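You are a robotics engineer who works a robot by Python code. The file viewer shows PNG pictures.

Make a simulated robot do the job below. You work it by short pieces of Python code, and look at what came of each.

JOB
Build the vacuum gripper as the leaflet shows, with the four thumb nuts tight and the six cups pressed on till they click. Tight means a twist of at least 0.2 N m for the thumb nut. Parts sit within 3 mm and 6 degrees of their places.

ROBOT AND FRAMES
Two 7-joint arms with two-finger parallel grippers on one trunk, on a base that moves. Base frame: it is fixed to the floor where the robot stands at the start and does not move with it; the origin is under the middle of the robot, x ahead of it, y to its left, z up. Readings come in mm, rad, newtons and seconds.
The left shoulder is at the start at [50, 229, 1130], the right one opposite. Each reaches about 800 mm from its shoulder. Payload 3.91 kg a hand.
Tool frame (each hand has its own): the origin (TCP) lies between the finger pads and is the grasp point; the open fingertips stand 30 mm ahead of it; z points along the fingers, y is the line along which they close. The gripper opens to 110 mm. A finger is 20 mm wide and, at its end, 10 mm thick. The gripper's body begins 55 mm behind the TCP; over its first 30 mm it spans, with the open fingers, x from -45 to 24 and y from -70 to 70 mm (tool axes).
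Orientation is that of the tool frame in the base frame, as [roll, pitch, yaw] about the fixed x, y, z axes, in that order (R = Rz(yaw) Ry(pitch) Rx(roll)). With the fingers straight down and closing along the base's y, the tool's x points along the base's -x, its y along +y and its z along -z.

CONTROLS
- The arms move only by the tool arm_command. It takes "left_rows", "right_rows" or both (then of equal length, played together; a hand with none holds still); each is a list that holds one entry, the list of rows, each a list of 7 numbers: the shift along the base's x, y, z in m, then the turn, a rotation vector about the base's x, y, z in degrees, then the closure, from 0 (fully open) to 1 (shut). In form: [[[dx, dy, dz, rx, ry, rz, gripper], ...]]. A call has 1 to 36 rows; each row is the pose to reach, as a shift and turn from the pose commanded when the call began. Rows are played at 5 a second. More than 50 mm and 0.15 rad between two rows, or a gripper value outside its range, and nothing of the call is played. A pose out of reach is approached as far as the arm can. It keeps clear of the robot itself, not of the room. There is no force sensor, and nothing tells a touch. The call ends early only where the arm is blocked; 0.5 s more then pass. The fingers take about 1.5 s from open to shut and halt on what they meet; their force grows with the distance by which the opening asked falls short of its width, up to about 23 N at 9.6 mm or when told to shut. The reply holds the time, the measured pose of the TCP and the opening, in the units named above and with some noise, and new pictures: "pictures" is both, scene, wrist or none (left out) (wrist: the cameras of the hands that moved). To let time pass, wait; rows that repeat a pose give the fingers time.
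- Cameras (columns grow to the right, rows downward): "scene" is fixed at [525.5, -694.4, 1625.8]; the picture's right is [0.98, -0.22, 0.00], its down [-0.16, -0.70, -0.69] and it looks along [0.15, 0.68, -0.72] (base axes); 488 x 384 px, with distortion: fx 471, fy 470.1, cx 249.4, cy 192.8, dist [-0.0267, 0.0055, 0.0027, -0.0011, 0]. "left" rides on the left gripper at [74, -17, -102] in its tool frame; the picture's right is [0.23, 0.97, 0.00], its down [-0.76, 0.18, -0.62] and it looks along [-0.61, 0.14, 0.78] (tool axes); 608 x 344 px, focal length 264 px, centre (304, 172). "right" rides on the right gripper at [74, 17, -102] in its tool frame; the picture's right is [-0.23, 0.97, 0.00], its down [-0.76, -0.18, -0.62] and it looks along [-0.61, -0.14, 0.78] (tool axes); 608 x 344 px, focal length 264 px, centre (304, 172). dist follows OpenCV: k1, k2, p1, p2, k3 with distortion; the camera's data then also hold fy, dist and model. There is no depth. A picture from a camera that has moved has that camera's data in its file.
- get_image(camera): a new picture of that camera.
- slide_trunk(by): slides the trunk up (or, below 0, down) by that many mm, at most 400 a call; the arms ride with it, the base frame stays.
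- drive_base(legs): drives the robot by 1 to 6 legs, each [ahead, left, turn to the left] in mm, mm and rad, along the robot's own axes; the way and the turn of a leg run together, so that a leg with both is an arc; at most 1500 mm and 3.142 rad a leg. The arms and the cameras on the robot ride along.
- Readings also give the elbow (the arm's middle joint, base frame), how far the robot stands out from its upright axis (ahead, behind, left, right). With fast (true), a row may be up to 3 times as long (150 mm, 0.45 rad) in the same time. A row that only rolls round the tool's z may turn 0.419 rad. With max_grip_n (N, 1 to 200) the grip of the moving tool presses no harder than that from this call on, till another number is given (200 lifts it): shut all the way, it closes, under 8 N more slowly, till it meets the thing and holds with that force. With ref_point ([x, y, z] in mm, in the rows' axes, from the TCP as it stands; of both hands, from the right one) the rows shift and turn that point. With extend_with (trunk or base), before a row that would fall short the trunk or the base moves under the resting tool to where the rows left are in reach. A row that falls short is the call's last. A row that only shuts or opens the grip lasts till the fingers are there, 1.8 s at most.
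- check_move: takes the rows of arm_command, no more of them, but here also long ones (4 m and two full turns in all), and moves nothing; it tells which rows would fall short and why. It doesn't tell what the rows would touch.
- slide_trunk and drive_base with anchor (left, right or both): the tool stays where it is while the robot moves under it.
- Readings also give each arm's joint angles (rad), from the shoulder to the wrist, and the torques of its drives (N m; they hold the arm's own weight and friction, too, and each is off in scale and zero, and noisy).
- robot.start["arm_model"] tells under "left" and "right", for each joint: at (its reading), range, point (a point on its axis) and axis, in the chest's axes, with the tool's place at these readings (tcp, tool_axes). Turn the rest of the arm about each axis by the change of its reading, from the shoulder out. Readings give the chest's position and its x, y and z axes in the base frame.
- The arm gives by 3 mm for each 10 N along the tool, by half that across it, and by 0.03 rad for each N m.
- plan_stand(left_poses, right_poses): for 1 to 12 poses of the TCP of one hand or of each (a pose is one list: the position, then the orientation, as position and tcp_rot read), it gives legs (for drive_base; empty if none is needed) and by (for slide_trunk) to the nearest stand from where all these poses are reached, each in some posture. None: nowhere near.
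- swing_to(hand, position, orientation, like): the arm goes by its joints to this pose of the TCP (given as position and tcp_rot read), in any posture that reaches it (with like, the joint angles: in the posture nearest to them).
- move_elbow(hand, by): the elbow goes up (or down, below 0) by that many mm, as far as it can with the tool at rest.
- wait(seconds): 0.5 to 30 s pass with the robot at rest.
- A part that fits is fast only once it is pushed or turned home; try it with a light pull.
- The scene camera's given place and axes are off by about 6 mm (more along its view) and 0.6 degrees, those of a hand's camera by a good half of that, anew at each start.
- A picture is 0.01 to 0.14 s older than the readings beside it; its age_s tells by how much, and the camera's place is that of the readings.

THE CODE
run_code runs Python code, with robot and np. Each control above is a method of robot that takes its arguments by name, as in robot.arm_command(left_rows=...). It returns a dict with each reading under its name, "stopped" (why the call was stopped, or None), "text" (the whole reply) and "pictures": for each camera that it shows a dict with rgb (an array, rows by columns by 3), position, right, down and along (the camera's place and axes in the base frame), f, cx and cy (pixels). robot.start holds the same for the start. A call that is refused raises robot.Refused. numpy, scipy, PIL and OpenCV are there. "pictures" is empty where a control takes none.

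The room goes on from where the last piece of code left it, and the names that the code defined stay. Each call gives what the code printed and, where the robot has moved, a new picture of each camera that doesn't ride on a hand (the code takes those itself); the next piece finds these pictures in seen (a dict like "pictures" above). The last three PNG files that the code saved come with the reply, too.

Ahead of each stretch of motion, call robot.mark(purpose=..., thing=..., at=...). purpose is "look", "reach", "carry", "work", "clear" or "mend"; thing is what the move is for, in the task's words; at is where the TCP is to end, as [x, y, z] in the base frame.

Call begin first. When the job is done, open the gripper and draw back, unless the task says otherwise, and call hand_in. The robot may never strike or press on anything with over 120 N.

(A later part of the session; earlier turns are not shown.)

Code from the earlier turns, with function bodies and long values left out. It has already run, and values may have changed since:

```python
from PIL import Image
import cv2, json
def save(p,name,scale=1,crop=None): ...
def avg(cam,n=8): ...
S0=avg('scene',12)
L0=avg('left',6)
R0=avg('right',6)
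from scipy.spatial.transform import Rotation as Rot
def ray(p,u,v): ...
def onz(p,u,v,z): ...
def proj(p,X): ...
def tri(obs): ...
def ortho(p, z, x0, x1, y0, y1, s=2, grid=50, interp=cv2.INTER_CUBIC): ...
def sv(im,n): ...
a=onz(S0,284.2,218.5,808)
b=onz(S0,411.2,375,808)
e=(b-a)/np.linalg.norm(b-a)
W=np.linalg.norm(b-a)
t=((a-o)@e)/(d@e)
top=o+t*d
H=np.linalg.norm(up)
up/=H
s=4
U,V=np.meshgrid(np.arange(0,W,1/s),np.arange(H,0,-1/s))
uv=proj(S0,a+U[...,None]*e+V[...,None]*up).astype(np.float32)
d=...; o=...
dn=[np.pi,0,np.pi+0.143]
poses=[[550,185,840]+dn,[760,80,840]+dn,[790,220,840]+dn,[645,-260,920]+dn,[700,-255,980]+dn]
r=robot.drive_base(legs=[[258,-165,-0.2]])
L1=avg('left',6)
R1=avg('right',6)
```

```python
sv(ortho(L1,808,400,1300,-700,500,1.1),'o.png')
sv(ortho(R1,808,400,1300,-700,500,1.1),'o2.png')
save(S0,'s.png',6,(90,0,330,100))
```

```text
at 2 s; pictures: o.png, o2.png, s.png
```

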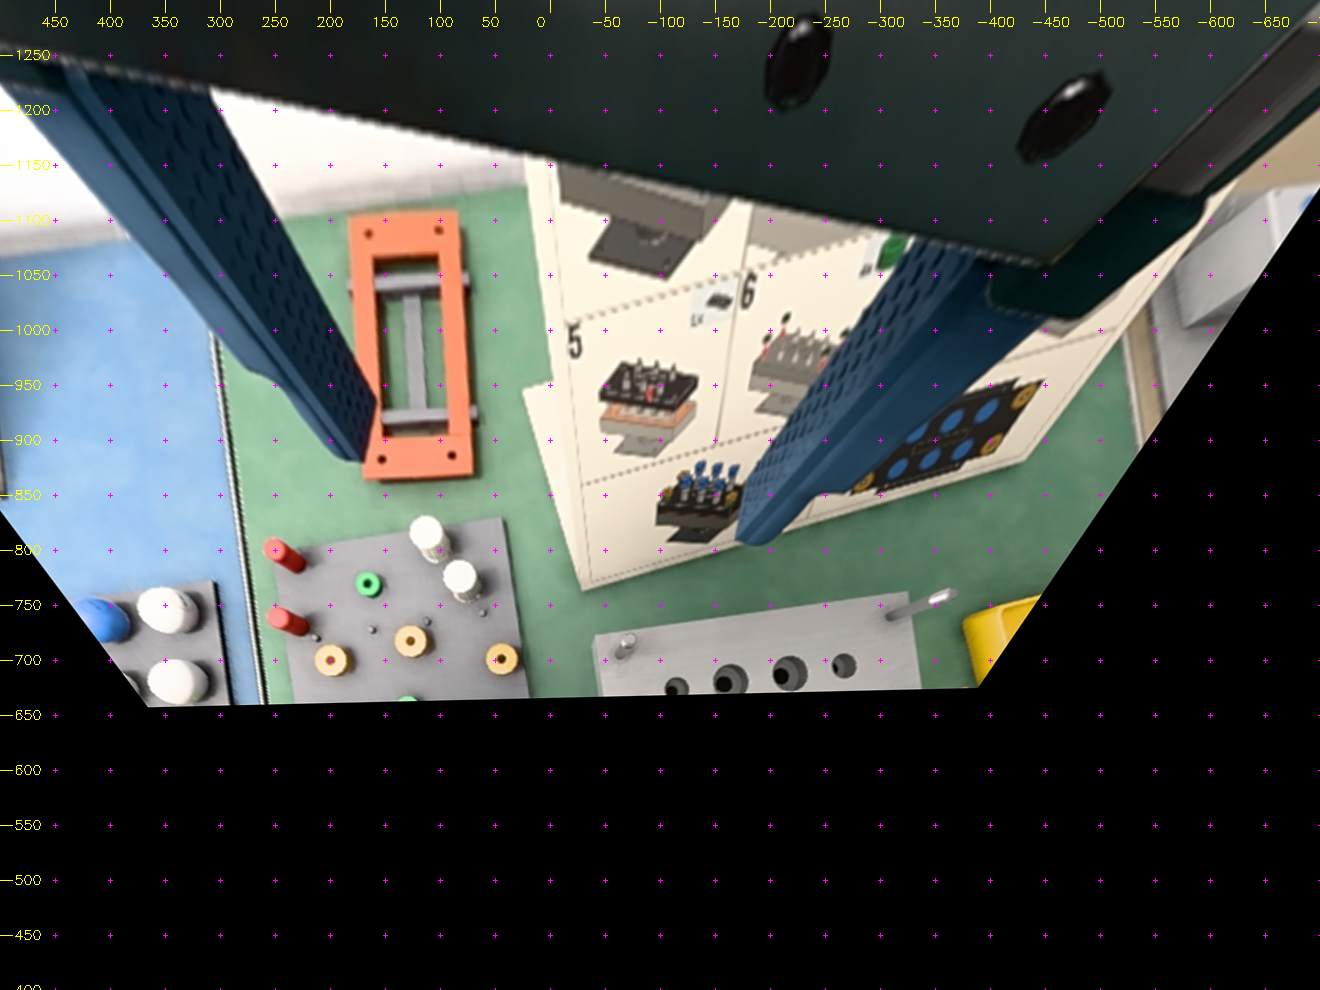

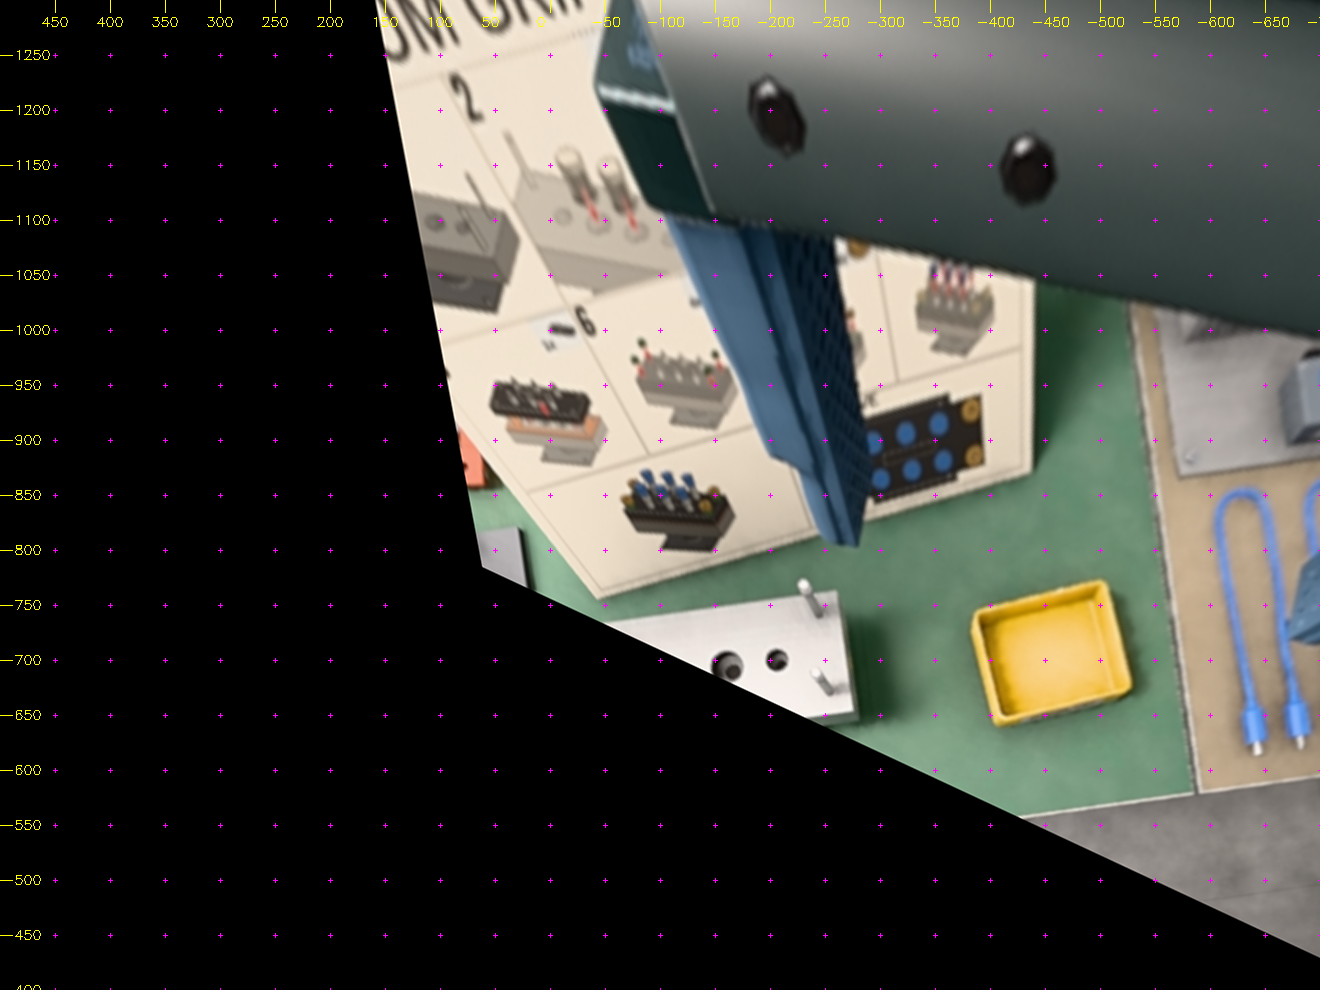

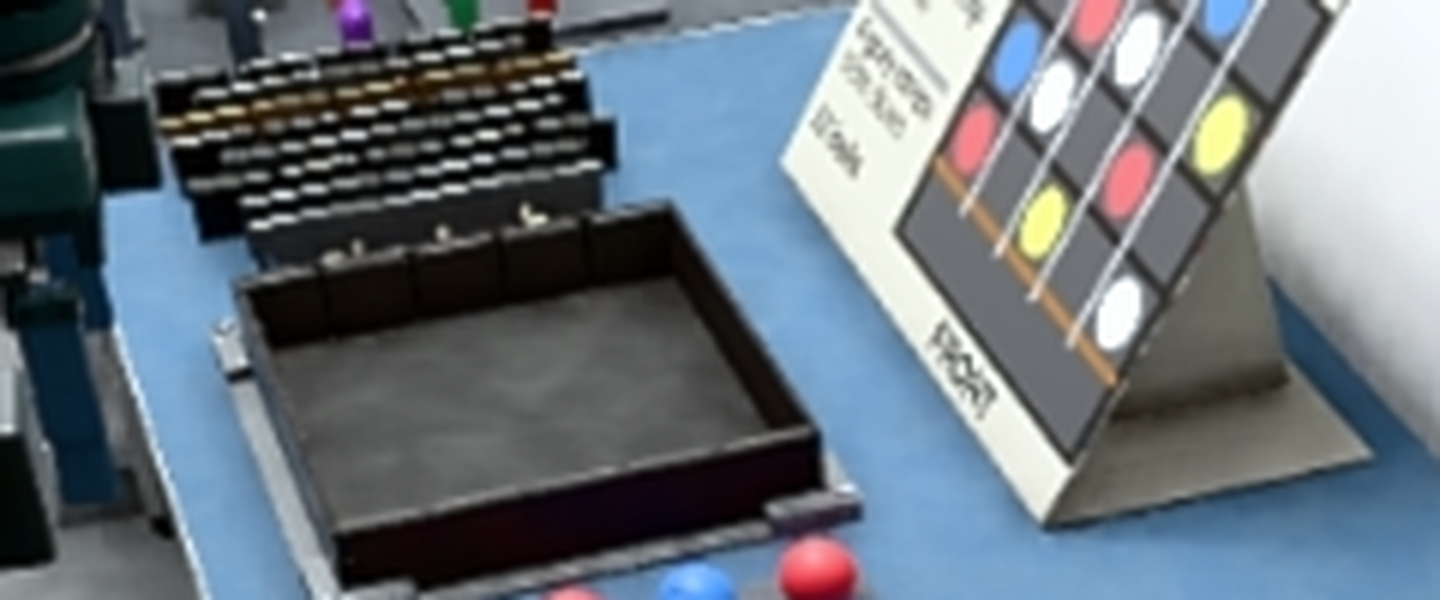

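```python
np.set_printoptions(precision=4,suppress=True)
rs=[robot.get_image(camera='left') for i in range(12)]
print(rs[0].keys()); print(rs[0]['text'])
pp=np.array([r['pictures']['left']['position'] for r in rs]); aa=np.array([r['pictures']['left']['along'] for r in rs])
print(pp.mean(0),pp.std(0),aa.std(0))
save(L1,'l.png',8,(325,10,505,135))
save(L1,'l2.png',5,(40,0,300,90))
save(L1,'l3.png',8,(325,130,425,240))
```

```text
dict_keys(['stopped', 'text', 'taken', 'pictures'])
taken
[ 630.4  -11.4 1197.4] [0. 0. 0.] [0. 0. 0.]
at 2 s; pictures: l.png, l2.png, l3.png
```

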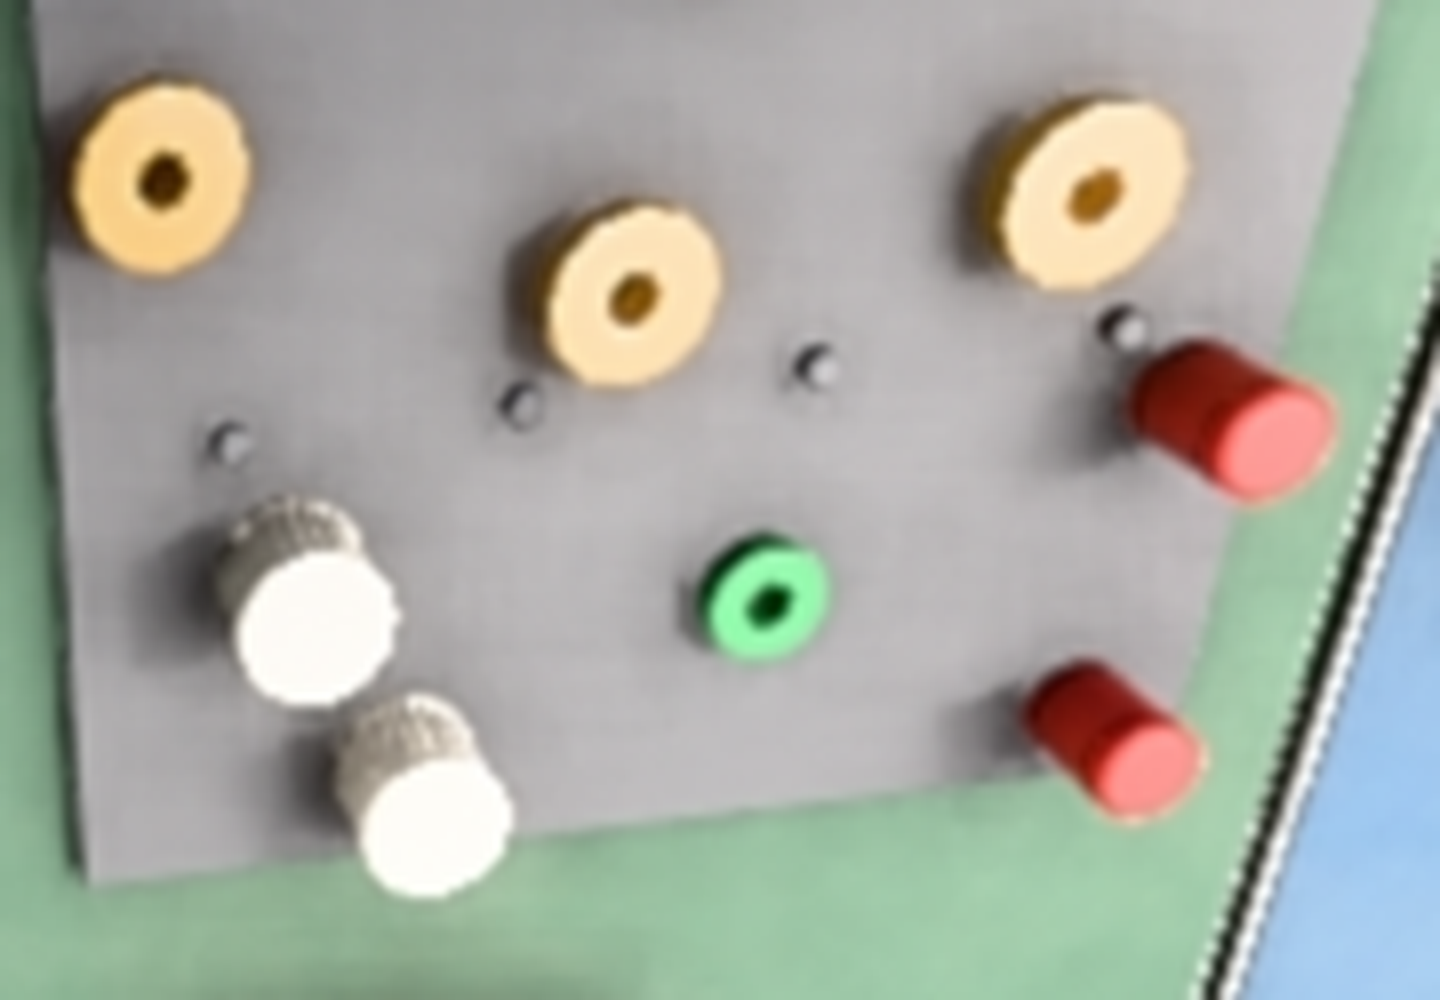

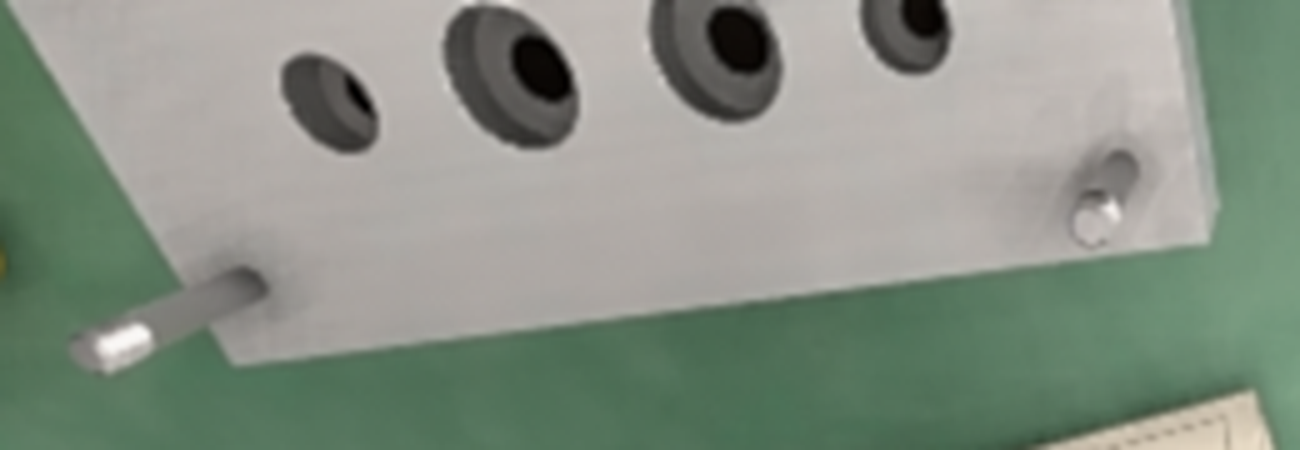

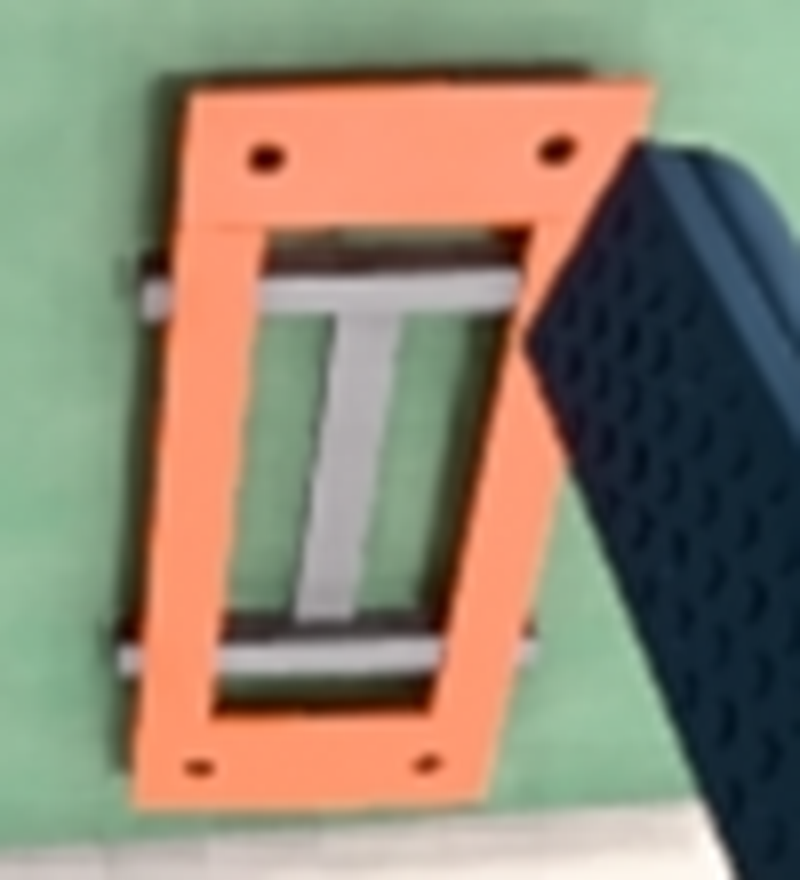

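```python
np.set_printoptions(precision=2,suppress=True,linewidth=170)
from scipy.spatial.transform import Slerp
def Rdown(yaw_deg,tilt=0,roll=0):
    # yaw 0: camera on the robot's side; tilt>0: fingers lean away from the camera side (ahead)
    return Rot.from_euler('z',yaw_deg,degrees=True)*Rot.from_euler('y',-tilt,degrees=True)*Rot.from_euler('x',roll,degrees=True)*Rot.from_euler('xyz',[np.pi,0,np.pi])
last=r
def meas(h='left',r=None):
    r=r or last
    return np.array(r[h+'_position'],float),Rot.from_euler('xyz',r[h+'_tcp_rot'])
CMD={h:[*meas(h),0.0] for h in ('left','right')}
def clo(w): return float(np.clip(1-w/110.,0,1))
def plan(h,wps,v=40,w=0.13,ease=True,n=None):
    """wps: list of (pos,R or None,width or None); rows along a rounded polyline"""
    p0,R0_,g0=CMD[h]
    Ps=[np.array(p0,float)];Rs=[R0_];Gs=[g0];T=[0.]
    for wp in wps:
        p=np.array(wp[0],float); R=wp[1] if len(wp)>1 and wp[1] is not None else Rs[-1]
        g=clo(wp[2]) if len(wp)>2 and wp[2] is not None else Gs[-1]
        vv=wp[3] if len(wp)>3 else v
        dt=max(np.linalg.norm(p-Ps[-1])/vv,(R*Rs[-1].inv()).magnitude()/w,abs(g-Gs[-1])*6,0.3)
        Ps.append(p);Rs.append(R);Gs.append(g);T.append(T[-1]+dt)
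    T=np.array(T); tot=T[-1]
    a=1.5 if (ease and tot>2) else 0
    N=n or int(np.ceil(tot+a))
    t=np.arange(1,N+1)/N*(tot+a)
    if a: s=np.where(t<a,t*t/(2*a),np.where(t>tot,tot-(tot+a-t)**2/(2*a),t-a/2))
    else: s=t
    s=np.clip(s,0,tot)
    sl=Slerp(T,Rot.concatenate(Rs)); rows=[]
    for si in s:
        p=np.array([np.interp(si,T,np.array(Ps)[:,k]) for k in range(3)])
        rows.append([*((p-p0)/1000),*np.degrees((sl(si)*R0_.inv()).as_rotvec()),float(np.interp(si,T,Gs))])
    return [[float(x) for x in q] for q in rows],[Ps[-1],Rs[-1],Gs[-1]]
def report(h='left'):
    p,R=meas(h); c=CMD[h]
    print(h,'t',last['t'],'pos',p,'err',p-c[0],'rot err(deg)',np.degrees((R*c[1].inv()).as_rotvec()),'w',last[h+'_width'],'stopped',last['stopped'])
    print('   q',np.array(last[h+'_joint angles']),'tau',np.array(last[h+'_joint torques']),'elbow',last[h+'_elbow'],'chest z',last['chest position'][2])
def go(wps,h='left',quiet=False,**k):
    global last
    ak={x:k.pop(x) for x in ('max_grip_n','extend_with') if x in k}
    rows,end=plan(h,wps,**k)
    last=robot.arm_command(**{h+'_rows':[rows]},**ak)
    CMD[h]=end
    if last['stopped']: print('STOPPED',last['text'])
    if not quiet: report(h)
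    return last
def chk(wps,h='left',**k):
    rows,end=plan(h,wps,**k); rr=robot.check_move(**{h+'_rows':[rows]}); print(len(rows),'rows:',rr['text']); return rr
print(tri([(S0,272.8,177),(L1,364.6,88.4)]),tri([(S0,284.3,167),(L1,379.5,112.3)]))
rr=chk([([400,-640,1120],Rdown(-30))],'right'); print(rr.keys())
rr=chk([([745,72,960],Rdown(8),60),([762,75,850],)])
```

```text
(array([756.85,  72.38, 849.66]), [array([ 1.5, -0.8]), array([-0.1, -3. ])]) (array([791.37,  98.88, 850.74]), [array([ 1. , -0.7]), array([-0.2, -2.2])])
11 rows: right hand would fall short: row 9, 10, 11 (row 9: joint 1, 6 at its end (1 is at the shoulder); short by 16.0 mm and 0.017 rad; another posture of the arm reaches the last pose; with extend_with the robot looks for a place from which the rows are in reach)
dict_keys(['stopped', 'text', 'right hand would fall short', 'pictures'])
9 rows: every row is in reach
at 2 s; pictures: scene
```

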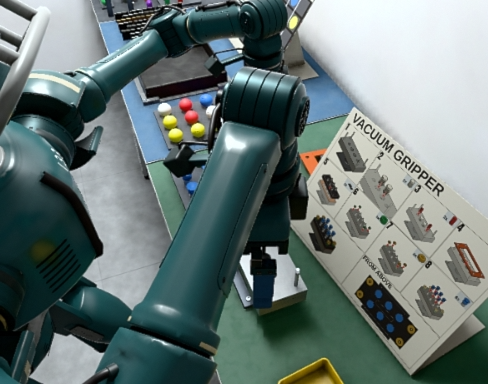

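```python
for tgt,yaw in [([420,-680,1000],-40),([380,-720,1000],-45),([450,-650,1020],-30)]:
    chk([(tgt,Rdown(yaw))],'right')
```

```text
12 rows: every row is in reach
13 rows: every row is in reach
11 rows: every row is in reach
at 2 s; pictures: scene
```

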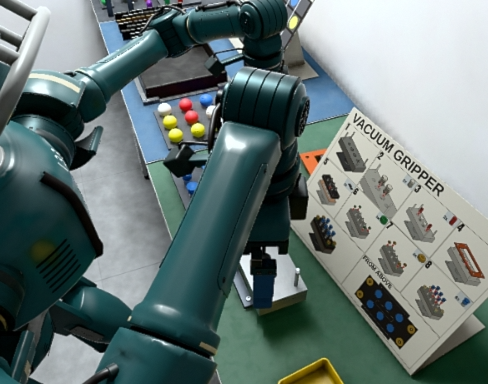

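```python
FR={}  # left camera frames
def snap(name,n=6,cam='left'):
    p=avg(cam,n); p['tcp']=meas(cam); p['w']=last[cam+'_width']; p['q']=np.array(last[cam+'_joint angles']); p['cmd']=list(CMD[cam]); p['r']={k:v for k,v in last.items() if k not in('pictures','text')}
    FR[name]=p; return p
L0['tcp']=meas('left',robot.start); L1['tcp']=meas('left',r); FR['L0']=L0; FR['L1']=L1
def go2(wl,wr,**k):
    global last
    a,ea=plan('left',wl,**k); b,eb=plan('right',wr,**k); n=max(len(a),len(b))
    a,ea=plan('left',wl,n=n,**k); b,eb=plan('right',wr,n=n,**k)
    last=robot.arm_command(left_rows=[a],right_rows=[b]); CMD['left']=ea; CMD['right']=eb
    if last['stopped']: print('STOPPED',last['text'])
    report('left');report('right')
robot.mark(purpose='reach',thing='filter',at=[748,70,930])
go2([([748,70,930],Rdown(8),60)],[([420,-680,1000],Rdown(-40))])
p=snap('a1'); save(p,'l.png',2.5)
```

```text
left t 5.4 pos [749.8  69.1 929.2] err [ 1.8 -0.9 -0.8] rot err(deg) [ 0.06  0.24 -0.17] w 60.4 stopped None
   q [ 1.44  1.18 -1.44  1.78  1.52 -1.59  0.94] tau [11.12  1.06  6.29  1.35  0.    0.09 -0.1 ] elbow [529.3, 271.5, 1116.0] chest z 1131.0
right t 5.4 pos [ 417.8 -680.3  999.7] err [-2.2 -0.3 -0.3] rot err(deg) [-0.14 -0.11  0.09] w 110.0 stopped None
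   q [ 2.06  1.82 -1.76  2.19 -1.5   1.87 -2.26] tau [ 3.6  -5.76  5.91  0.27  0.05 -0.01 -0.02] elbow [134.1, -714.6, 1100.2] chest z 1131.0
at 5 s; pictures: scene, l.png
```

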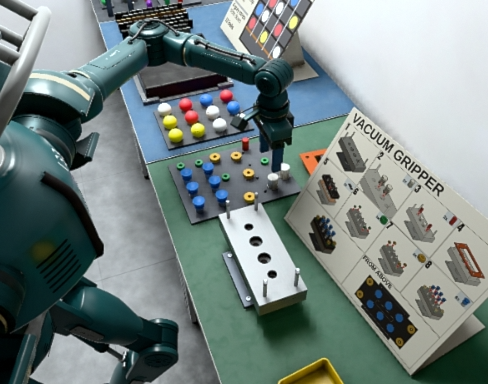

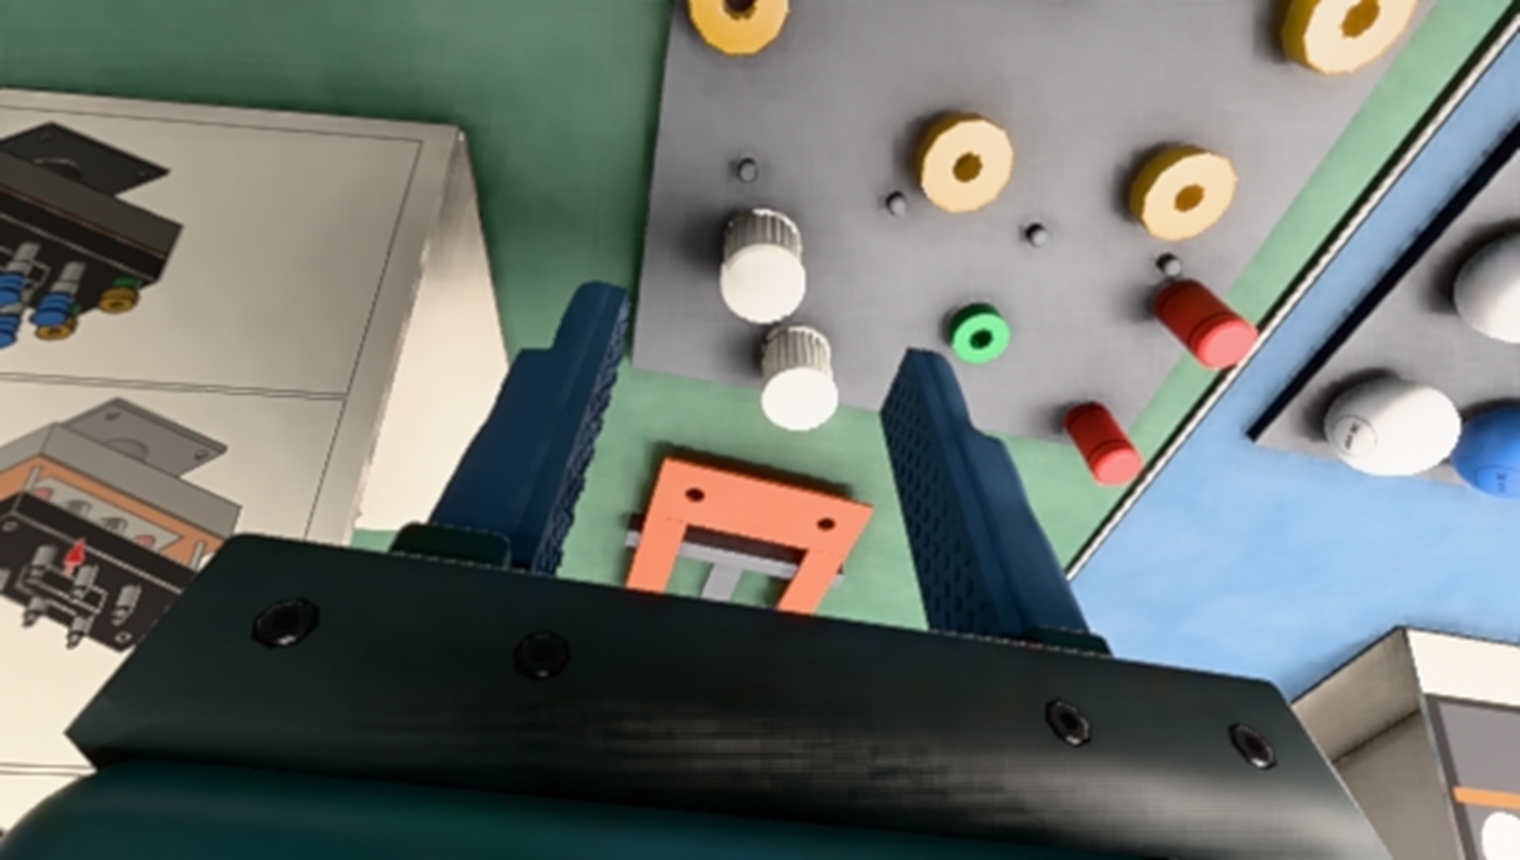

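```python
from scipy.optimize import least_squares
from scipy.ndimage import map_coordinates, gaussian_filter1d
def camR(p): return np.stack([p['right'],p['down'],p['along']],1)
for k,p in FR.items():
    t,R=p['tcp']; print(k,R.inv().apply(p['position']-t),(R.inv()*Rot.from_matrix(camR(p))).as_rotvec())
def edges(p,X,r,band=2.5,arc=None,n=72,sign=0,chan=None):
    X=np.array(X,float); img=p['rgb'].astype(np.float32)
    th=np.linspace(0,2*np.pi,n,endpoint=False) if arc is None else np.radians(np.linspace(arc[0],arc[1],n))
    rr=np.arange(r-band,r+band+1e-6,0.05); out=[]
    for t in th:
        P3=X+np.outer(rr,[np.cos(t),np.sin(t),0]); uv=proj(p,P3)
        if uv[:,0].min()<1 or uv[:,1].min()<1 or uv[:,0].max()>img.shape[1]-2 or uv[:,1].max()>img.shape[0]-2: continue
        pr=np.stack([map_coordinates(img[...,c],[uv[:,1]+OFF,uv[:,0]+OFF],order=1) for c in range(3)],1)
        pxmm=np.linalg.norm(uv[-1]-uv[0])/(2*band)
        g=gaussian_filter1d(pr,0.6/pxmm/0.05,axis=0,order=1,mode='nearest')
        m=np.linalg.norm(g,axis=1) if sign==0 else sign*(g@(np.array(chan if chan is not None else [1,1,1.])))
        i=np.argmax(m)
        if 2<i<len(rr)-3: out.append([*P3[i,:2],m[i]/0.05/pxmm])
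    return np.array(out)
OFF=0.0
def circ(p,X,r,band=2.5,fixr=False,iters=3,**k):
    X=np.array(X,float)
    for it in range(iters):
        E=edges(p,X,r,band,**k)
        if len(E)<8: return None
        w=np.clip(E[:,2]/np.median(E[:,2]),0,1)
        f=lambda a:w*(np.hypot(E[:,0]-a[0],E[:,1]-a[1])-(r if fixr else a[2]))
        s=least_squares(f,[X[0],X[1],r],loss='cauchy',f_scale=0.25)
        X=np.array([s.x[0],s.x[1],X[2]]); r=r if fixr else s.x[2]; band=max(band*.75,min(band,1.5))
    return dict(X=X,r=r,uv=proj(p,X),mad=np.median(np.abs(f(s.x))),n=len(E))
def show(p,name,items,scale=3,crop=None):
    im=p['rgb']; x0,y0=0,0
    if crop: x0,y0,x1,y1=crop; im=im[y0:y1,x0:x1]
    im=cv2.resize(im,None,fx=scale,fy=scale,interpolation=cv2.INTER_CUBIC)
    for it in items:
        X,r=it[0],it[1]; col=it[2] if len(it)>2 else (255,0,255)
        th=np.linspace(0,2*np.pi,28,endpoint=False)
        P3=np.array(X,float)+r*np.stack([np.cos(th),np.sin(th),0*th],1)
        P3=np.vstack([P3,[X]])
        if ((P3-p['position'])@p['along']).min()<10: continue
        for u,v in proj(p,P3): cv2.circle(im,(int(round((u+OFF-x0+.5)*scale-.5)),int(round((v+OFF-y0+.5)*scale-.5))),1,col,-1)
    sv(im,name)
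OBS={}
man={'L0':dict(g1=(467,232,818,9),g2=(465,282,818,9),n1=(469,326,824,13),n2=(457,369,824,13),n3=(382,369,824,13),g4=(425,410,818,9)),
     'L1':dict(n4=(862,80,824,13),n3=(1010,117,824,13),n2=(1153,85,824,13),g4=(1052,213,818,9),f1=(911,220,846,12),f2=(948,280,846,12),v1=(1211,164,842,7.5),v2=(1172,264,842,7.5)),
     'a1':dict(n3=(967,166,824,13),n2=(1188,197,824,13),n1=(1360,18,824,13),n4=(740,5,824,13),g4=(980,339,818,9),f1=(763,282,846,12),f2=(799,398,846,12),v1=(1226,343,842,7.5),v2=(1118,465,842,7.5))}
for k,d in man.items():
    sc=2 if k=='L0' else 2.5; p=FR[k]; its=[]
    for nme,(u,v,z,r_) in d.items():
        c=circ(p,onz(p,u/sc-.3,v/sc-.3,z),r_,band=3); print(k,nme,c['X'],round(c['r'],2),round(c['mad'],2),c['n']); OBS[k,nme]=(c['uv'],0.3); its.append((c['X'],c['r']))
    show(p,k+'.png',its,5,{'L0':(100,80,280,240),'L1':(320,0,510,140),'a1':(260,0,590,210)}[k])
```

```text
L0 [  72.61  -17.52 -101.88] [-0.56 -0.45  1.29]
L1 [  73.03  -17.25 -100.86] [-0.57 -0.45  1.29]
a1 [  74.03  -17.68 -102.63] [-0.57 -0.45  1.29]
L0 g1 [556.39 187.69 818.  ] 10.1 0.08 72
L0 g2 [603.36 189.17 818.  ] 10.0 0.12 72
L0 n1 [644.39 196.71 824.  ] 13.07 0.09 72
L0 n2 [698.09 189.76 824.  ] 13.18 0.06 72
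L0 n3 [714.51 120.01 824.  ] 12.78 0.09 72
L0 g4 [766.57 159.08 818.  ] 7.6 0.1 72
L1 n4 [698.41  42.04 824.  ] 13.36 0.13 72
L1 n3 [713.98 121.51 824.  ] 13.51 0.08 72
L1 n2 [697.24 191.18 824.  ] 13.54 0.1 72
L1 g4 [765.84 161.59 818.  ] 10.14 0.11 72
L1 f1 [762.23  73.38 846.  ] 13.41 0.12 72
L1 f2 [798.29 100.89 846.  ] 13.51 0.1 72
L1 v1 [729.63 225.58 842.  ] 9.14 0.12 72
L1 v2 [786.13 228.   842.  ] 8.82 0.19 72
a1 n3 [714.25 122.98 824.  ] 13.52 0.1 72
a1 n2 [697.19 193.28 824.  ] 13.48 0.13 72
a1 n1 [642.05 200.65 824.  ] 13.32 0.1 41
a1 n4 [697.88  42.77 824.  ] 13.34 0.11 33
a1 g4 [766.69 163.71 818.  ] 10.31 0.14 72
a1 f1 [762.83  74.83 846.  ] 13.07 0.09 72
a1 f2 [798.76 102.41 846.  ] 13.27 0.06 72
a1 v1 [729.54 228.34 842.  ] 9.39 0.18 72
a1 v2 [786.85 231.32 842.  ] 9.29 0.19 72
at 5 s; pictures: L0.png, L1.png, a1.png
```

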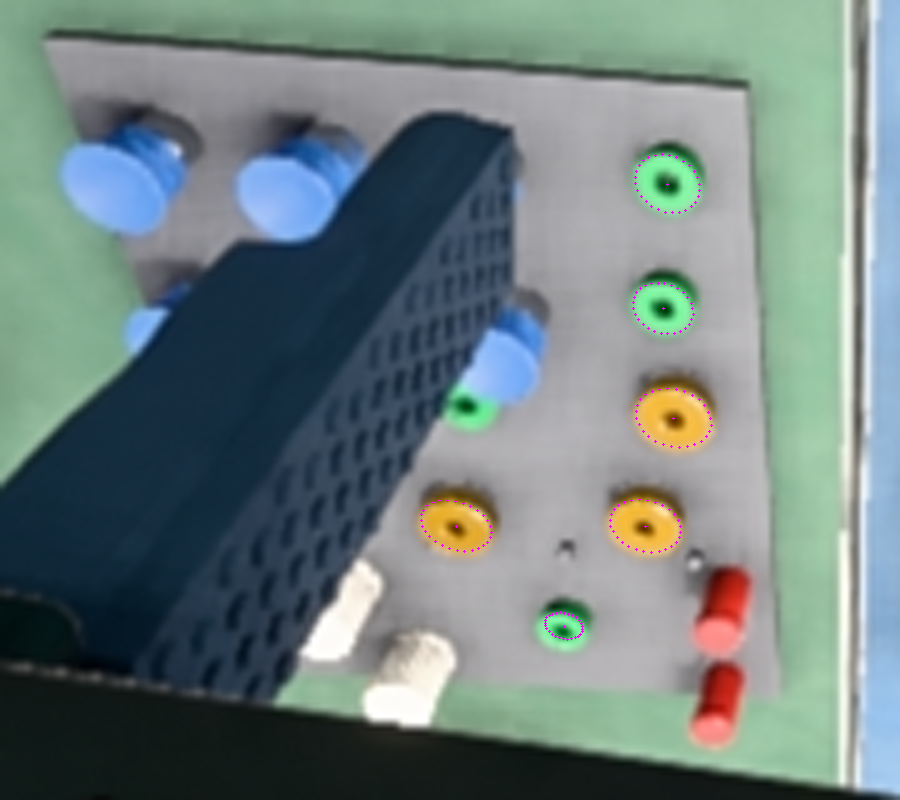

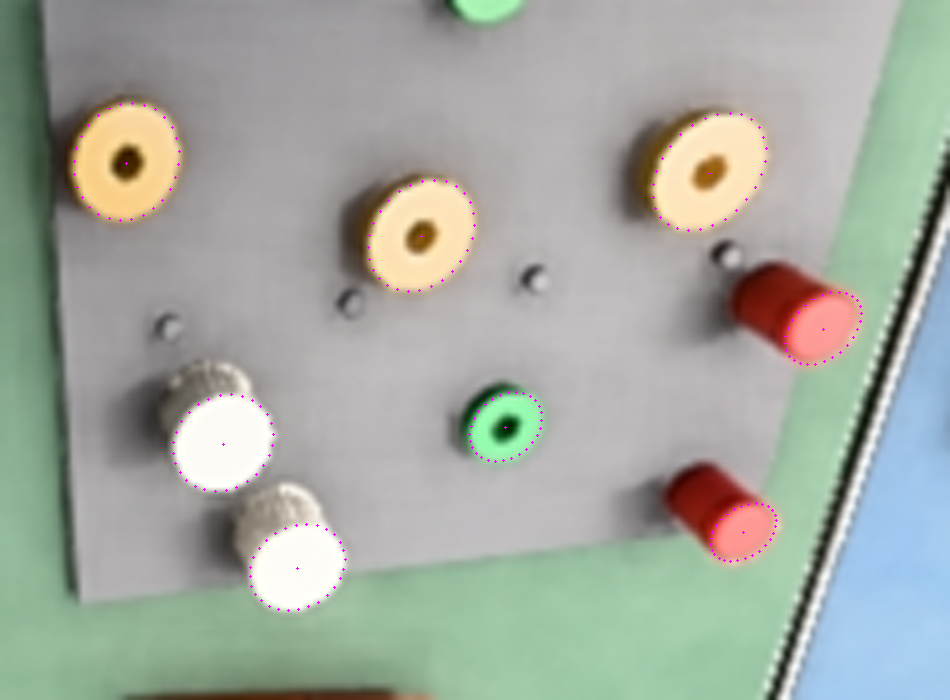

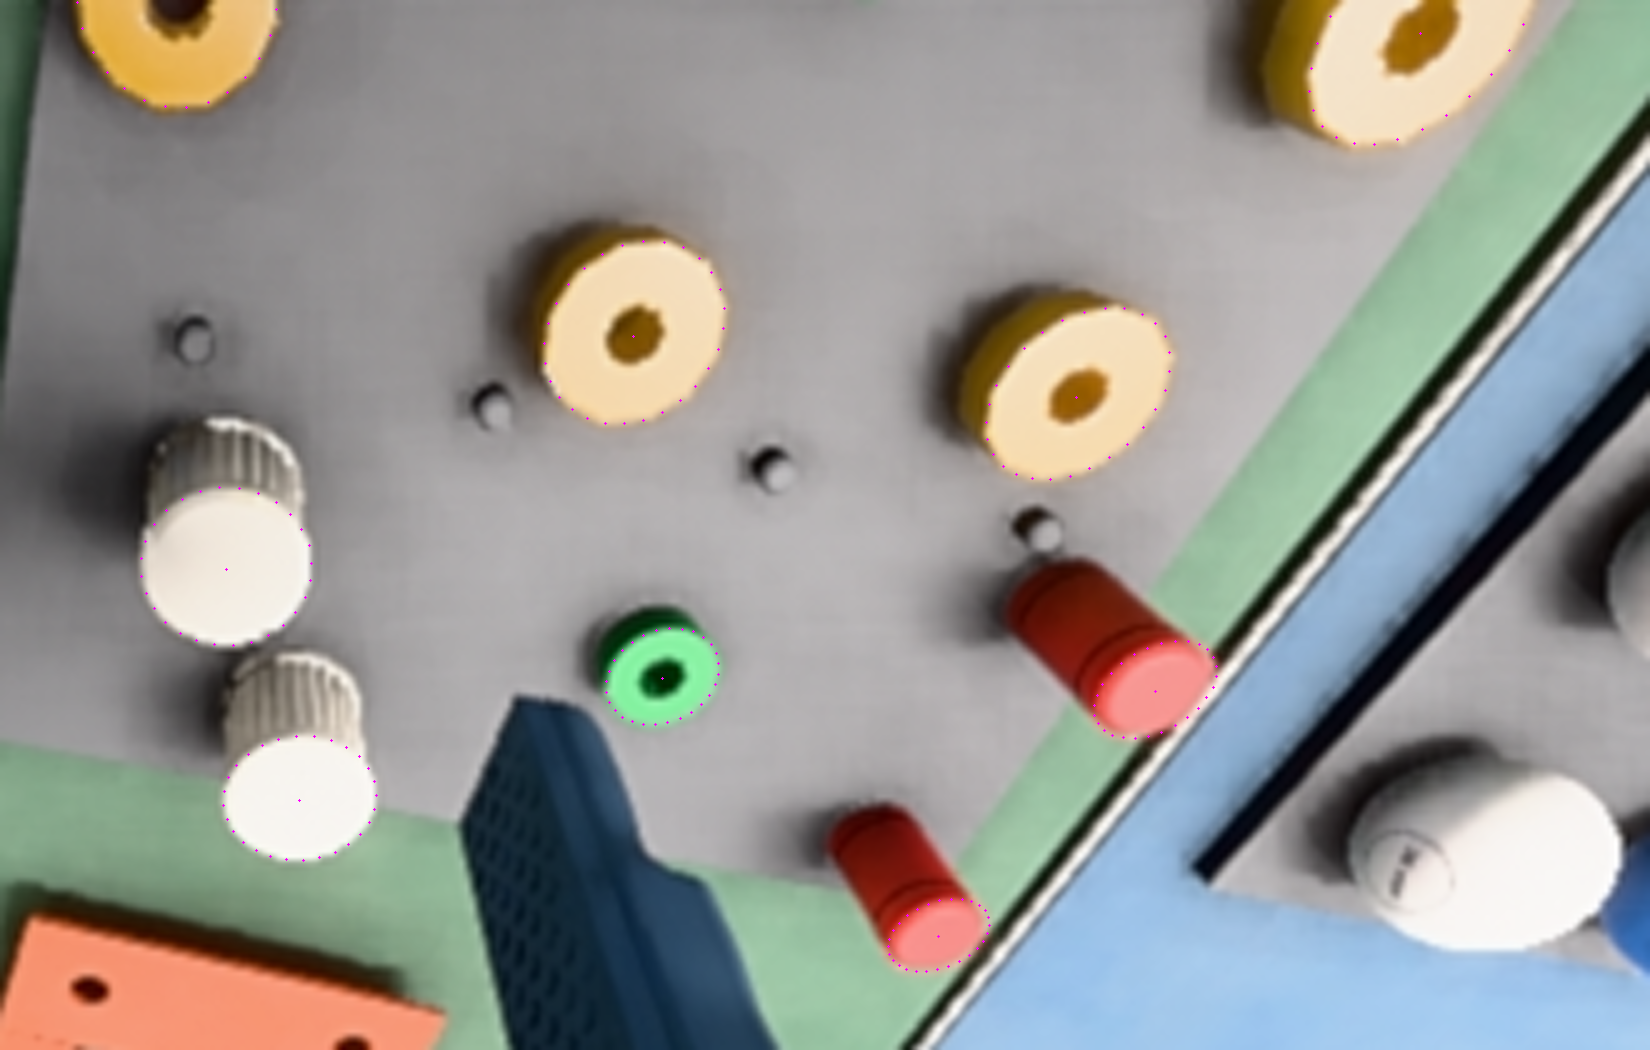

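```python
Rn=Rot.concatenate([p['tcp'][1].inv()*Rot.from_matrix(camR(p)) for p in FR.values()]).mean(); tn=np.array([73.7,-17.2,-102.])
print(Rn.as_matrix().T)
def toolcam(p,t=None,R=None):
    M=(Rn if R is None else R).as_matrix(); return dict(rgb=p['rgb'],position=tn if t is None else t,right=M[:,0],down=M[:,1],along=M[:,2],f=p['f'],cx=p['cx'],cy=p['cy'])
def zoom(p,name,crop,scale=10,pts=(),gamma=1.0,grid=True):
    x0,y0,x1,y1=[int(a) for a in crop]; x0=max(x0,0);y0=max(y0,0)
    im=p['rgb'][y0:y1,x0:x1]
    if gamma!=1: im=(255*(im/255.)**gamma).astype(np.uint8)
    im=cv2.resize(im,None,fx=scale,fy=scale,interpolation=cv2.INTER_CUBIC)
    f=lambda u,v:(int(round((u-x0+.5)*scale-.5)),int(round((v-y0+.5)*scale-.5)))
    if grid:
        for u in range((x0+9)//10*10,x1,10):
            cv2.putText(im,str(u),(f(u,0)[0]-12,12),0,.4,(255,255,0),1)
            for v in range((y0+9)//10*10,y1,10): cv2.circle(im,f(u,v),1,(255,255,0),-1)
        for v in range((y0+9)//10*10,y1,10): cv2.putText(im,str(v),(0,f(0,v)[1]+4),0,.4,(255,255,0),1)
    for u,v in pts: cv2.drawMarker(im,f(u,v),(255,0,255),cv2.MARKER_CROSS,7,1)
    sv(im,name)
p=FR['a1']; tc=toolcam(p)
pts=[proj(tc,[x,s*y,z]) for x in(10,-10) for s in(1,-1) for y,z in((30.2,30),(40.2,30),(30.2,0),(30.2,-30))]
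zoom(p,'l.png',(190,100,430,260),6,pts,0.6)
p=FR['L1']
pts=[proj(tc,[x,s*y,z]) for x in(10,-10) for s in(1,-1) for y,z in((55,30),(65,30),(55,0),(55,-30))]
zoom(p,'l2.png',(140,90,470,250),5,pts,0.6)
```

```text
[[ 0.23  0.97  0.  ]
 [-0.76  0.18 -0.62]
 [-0.61  0.14  0.78]]
at 5 s; pictures: l.png, l2.png
```

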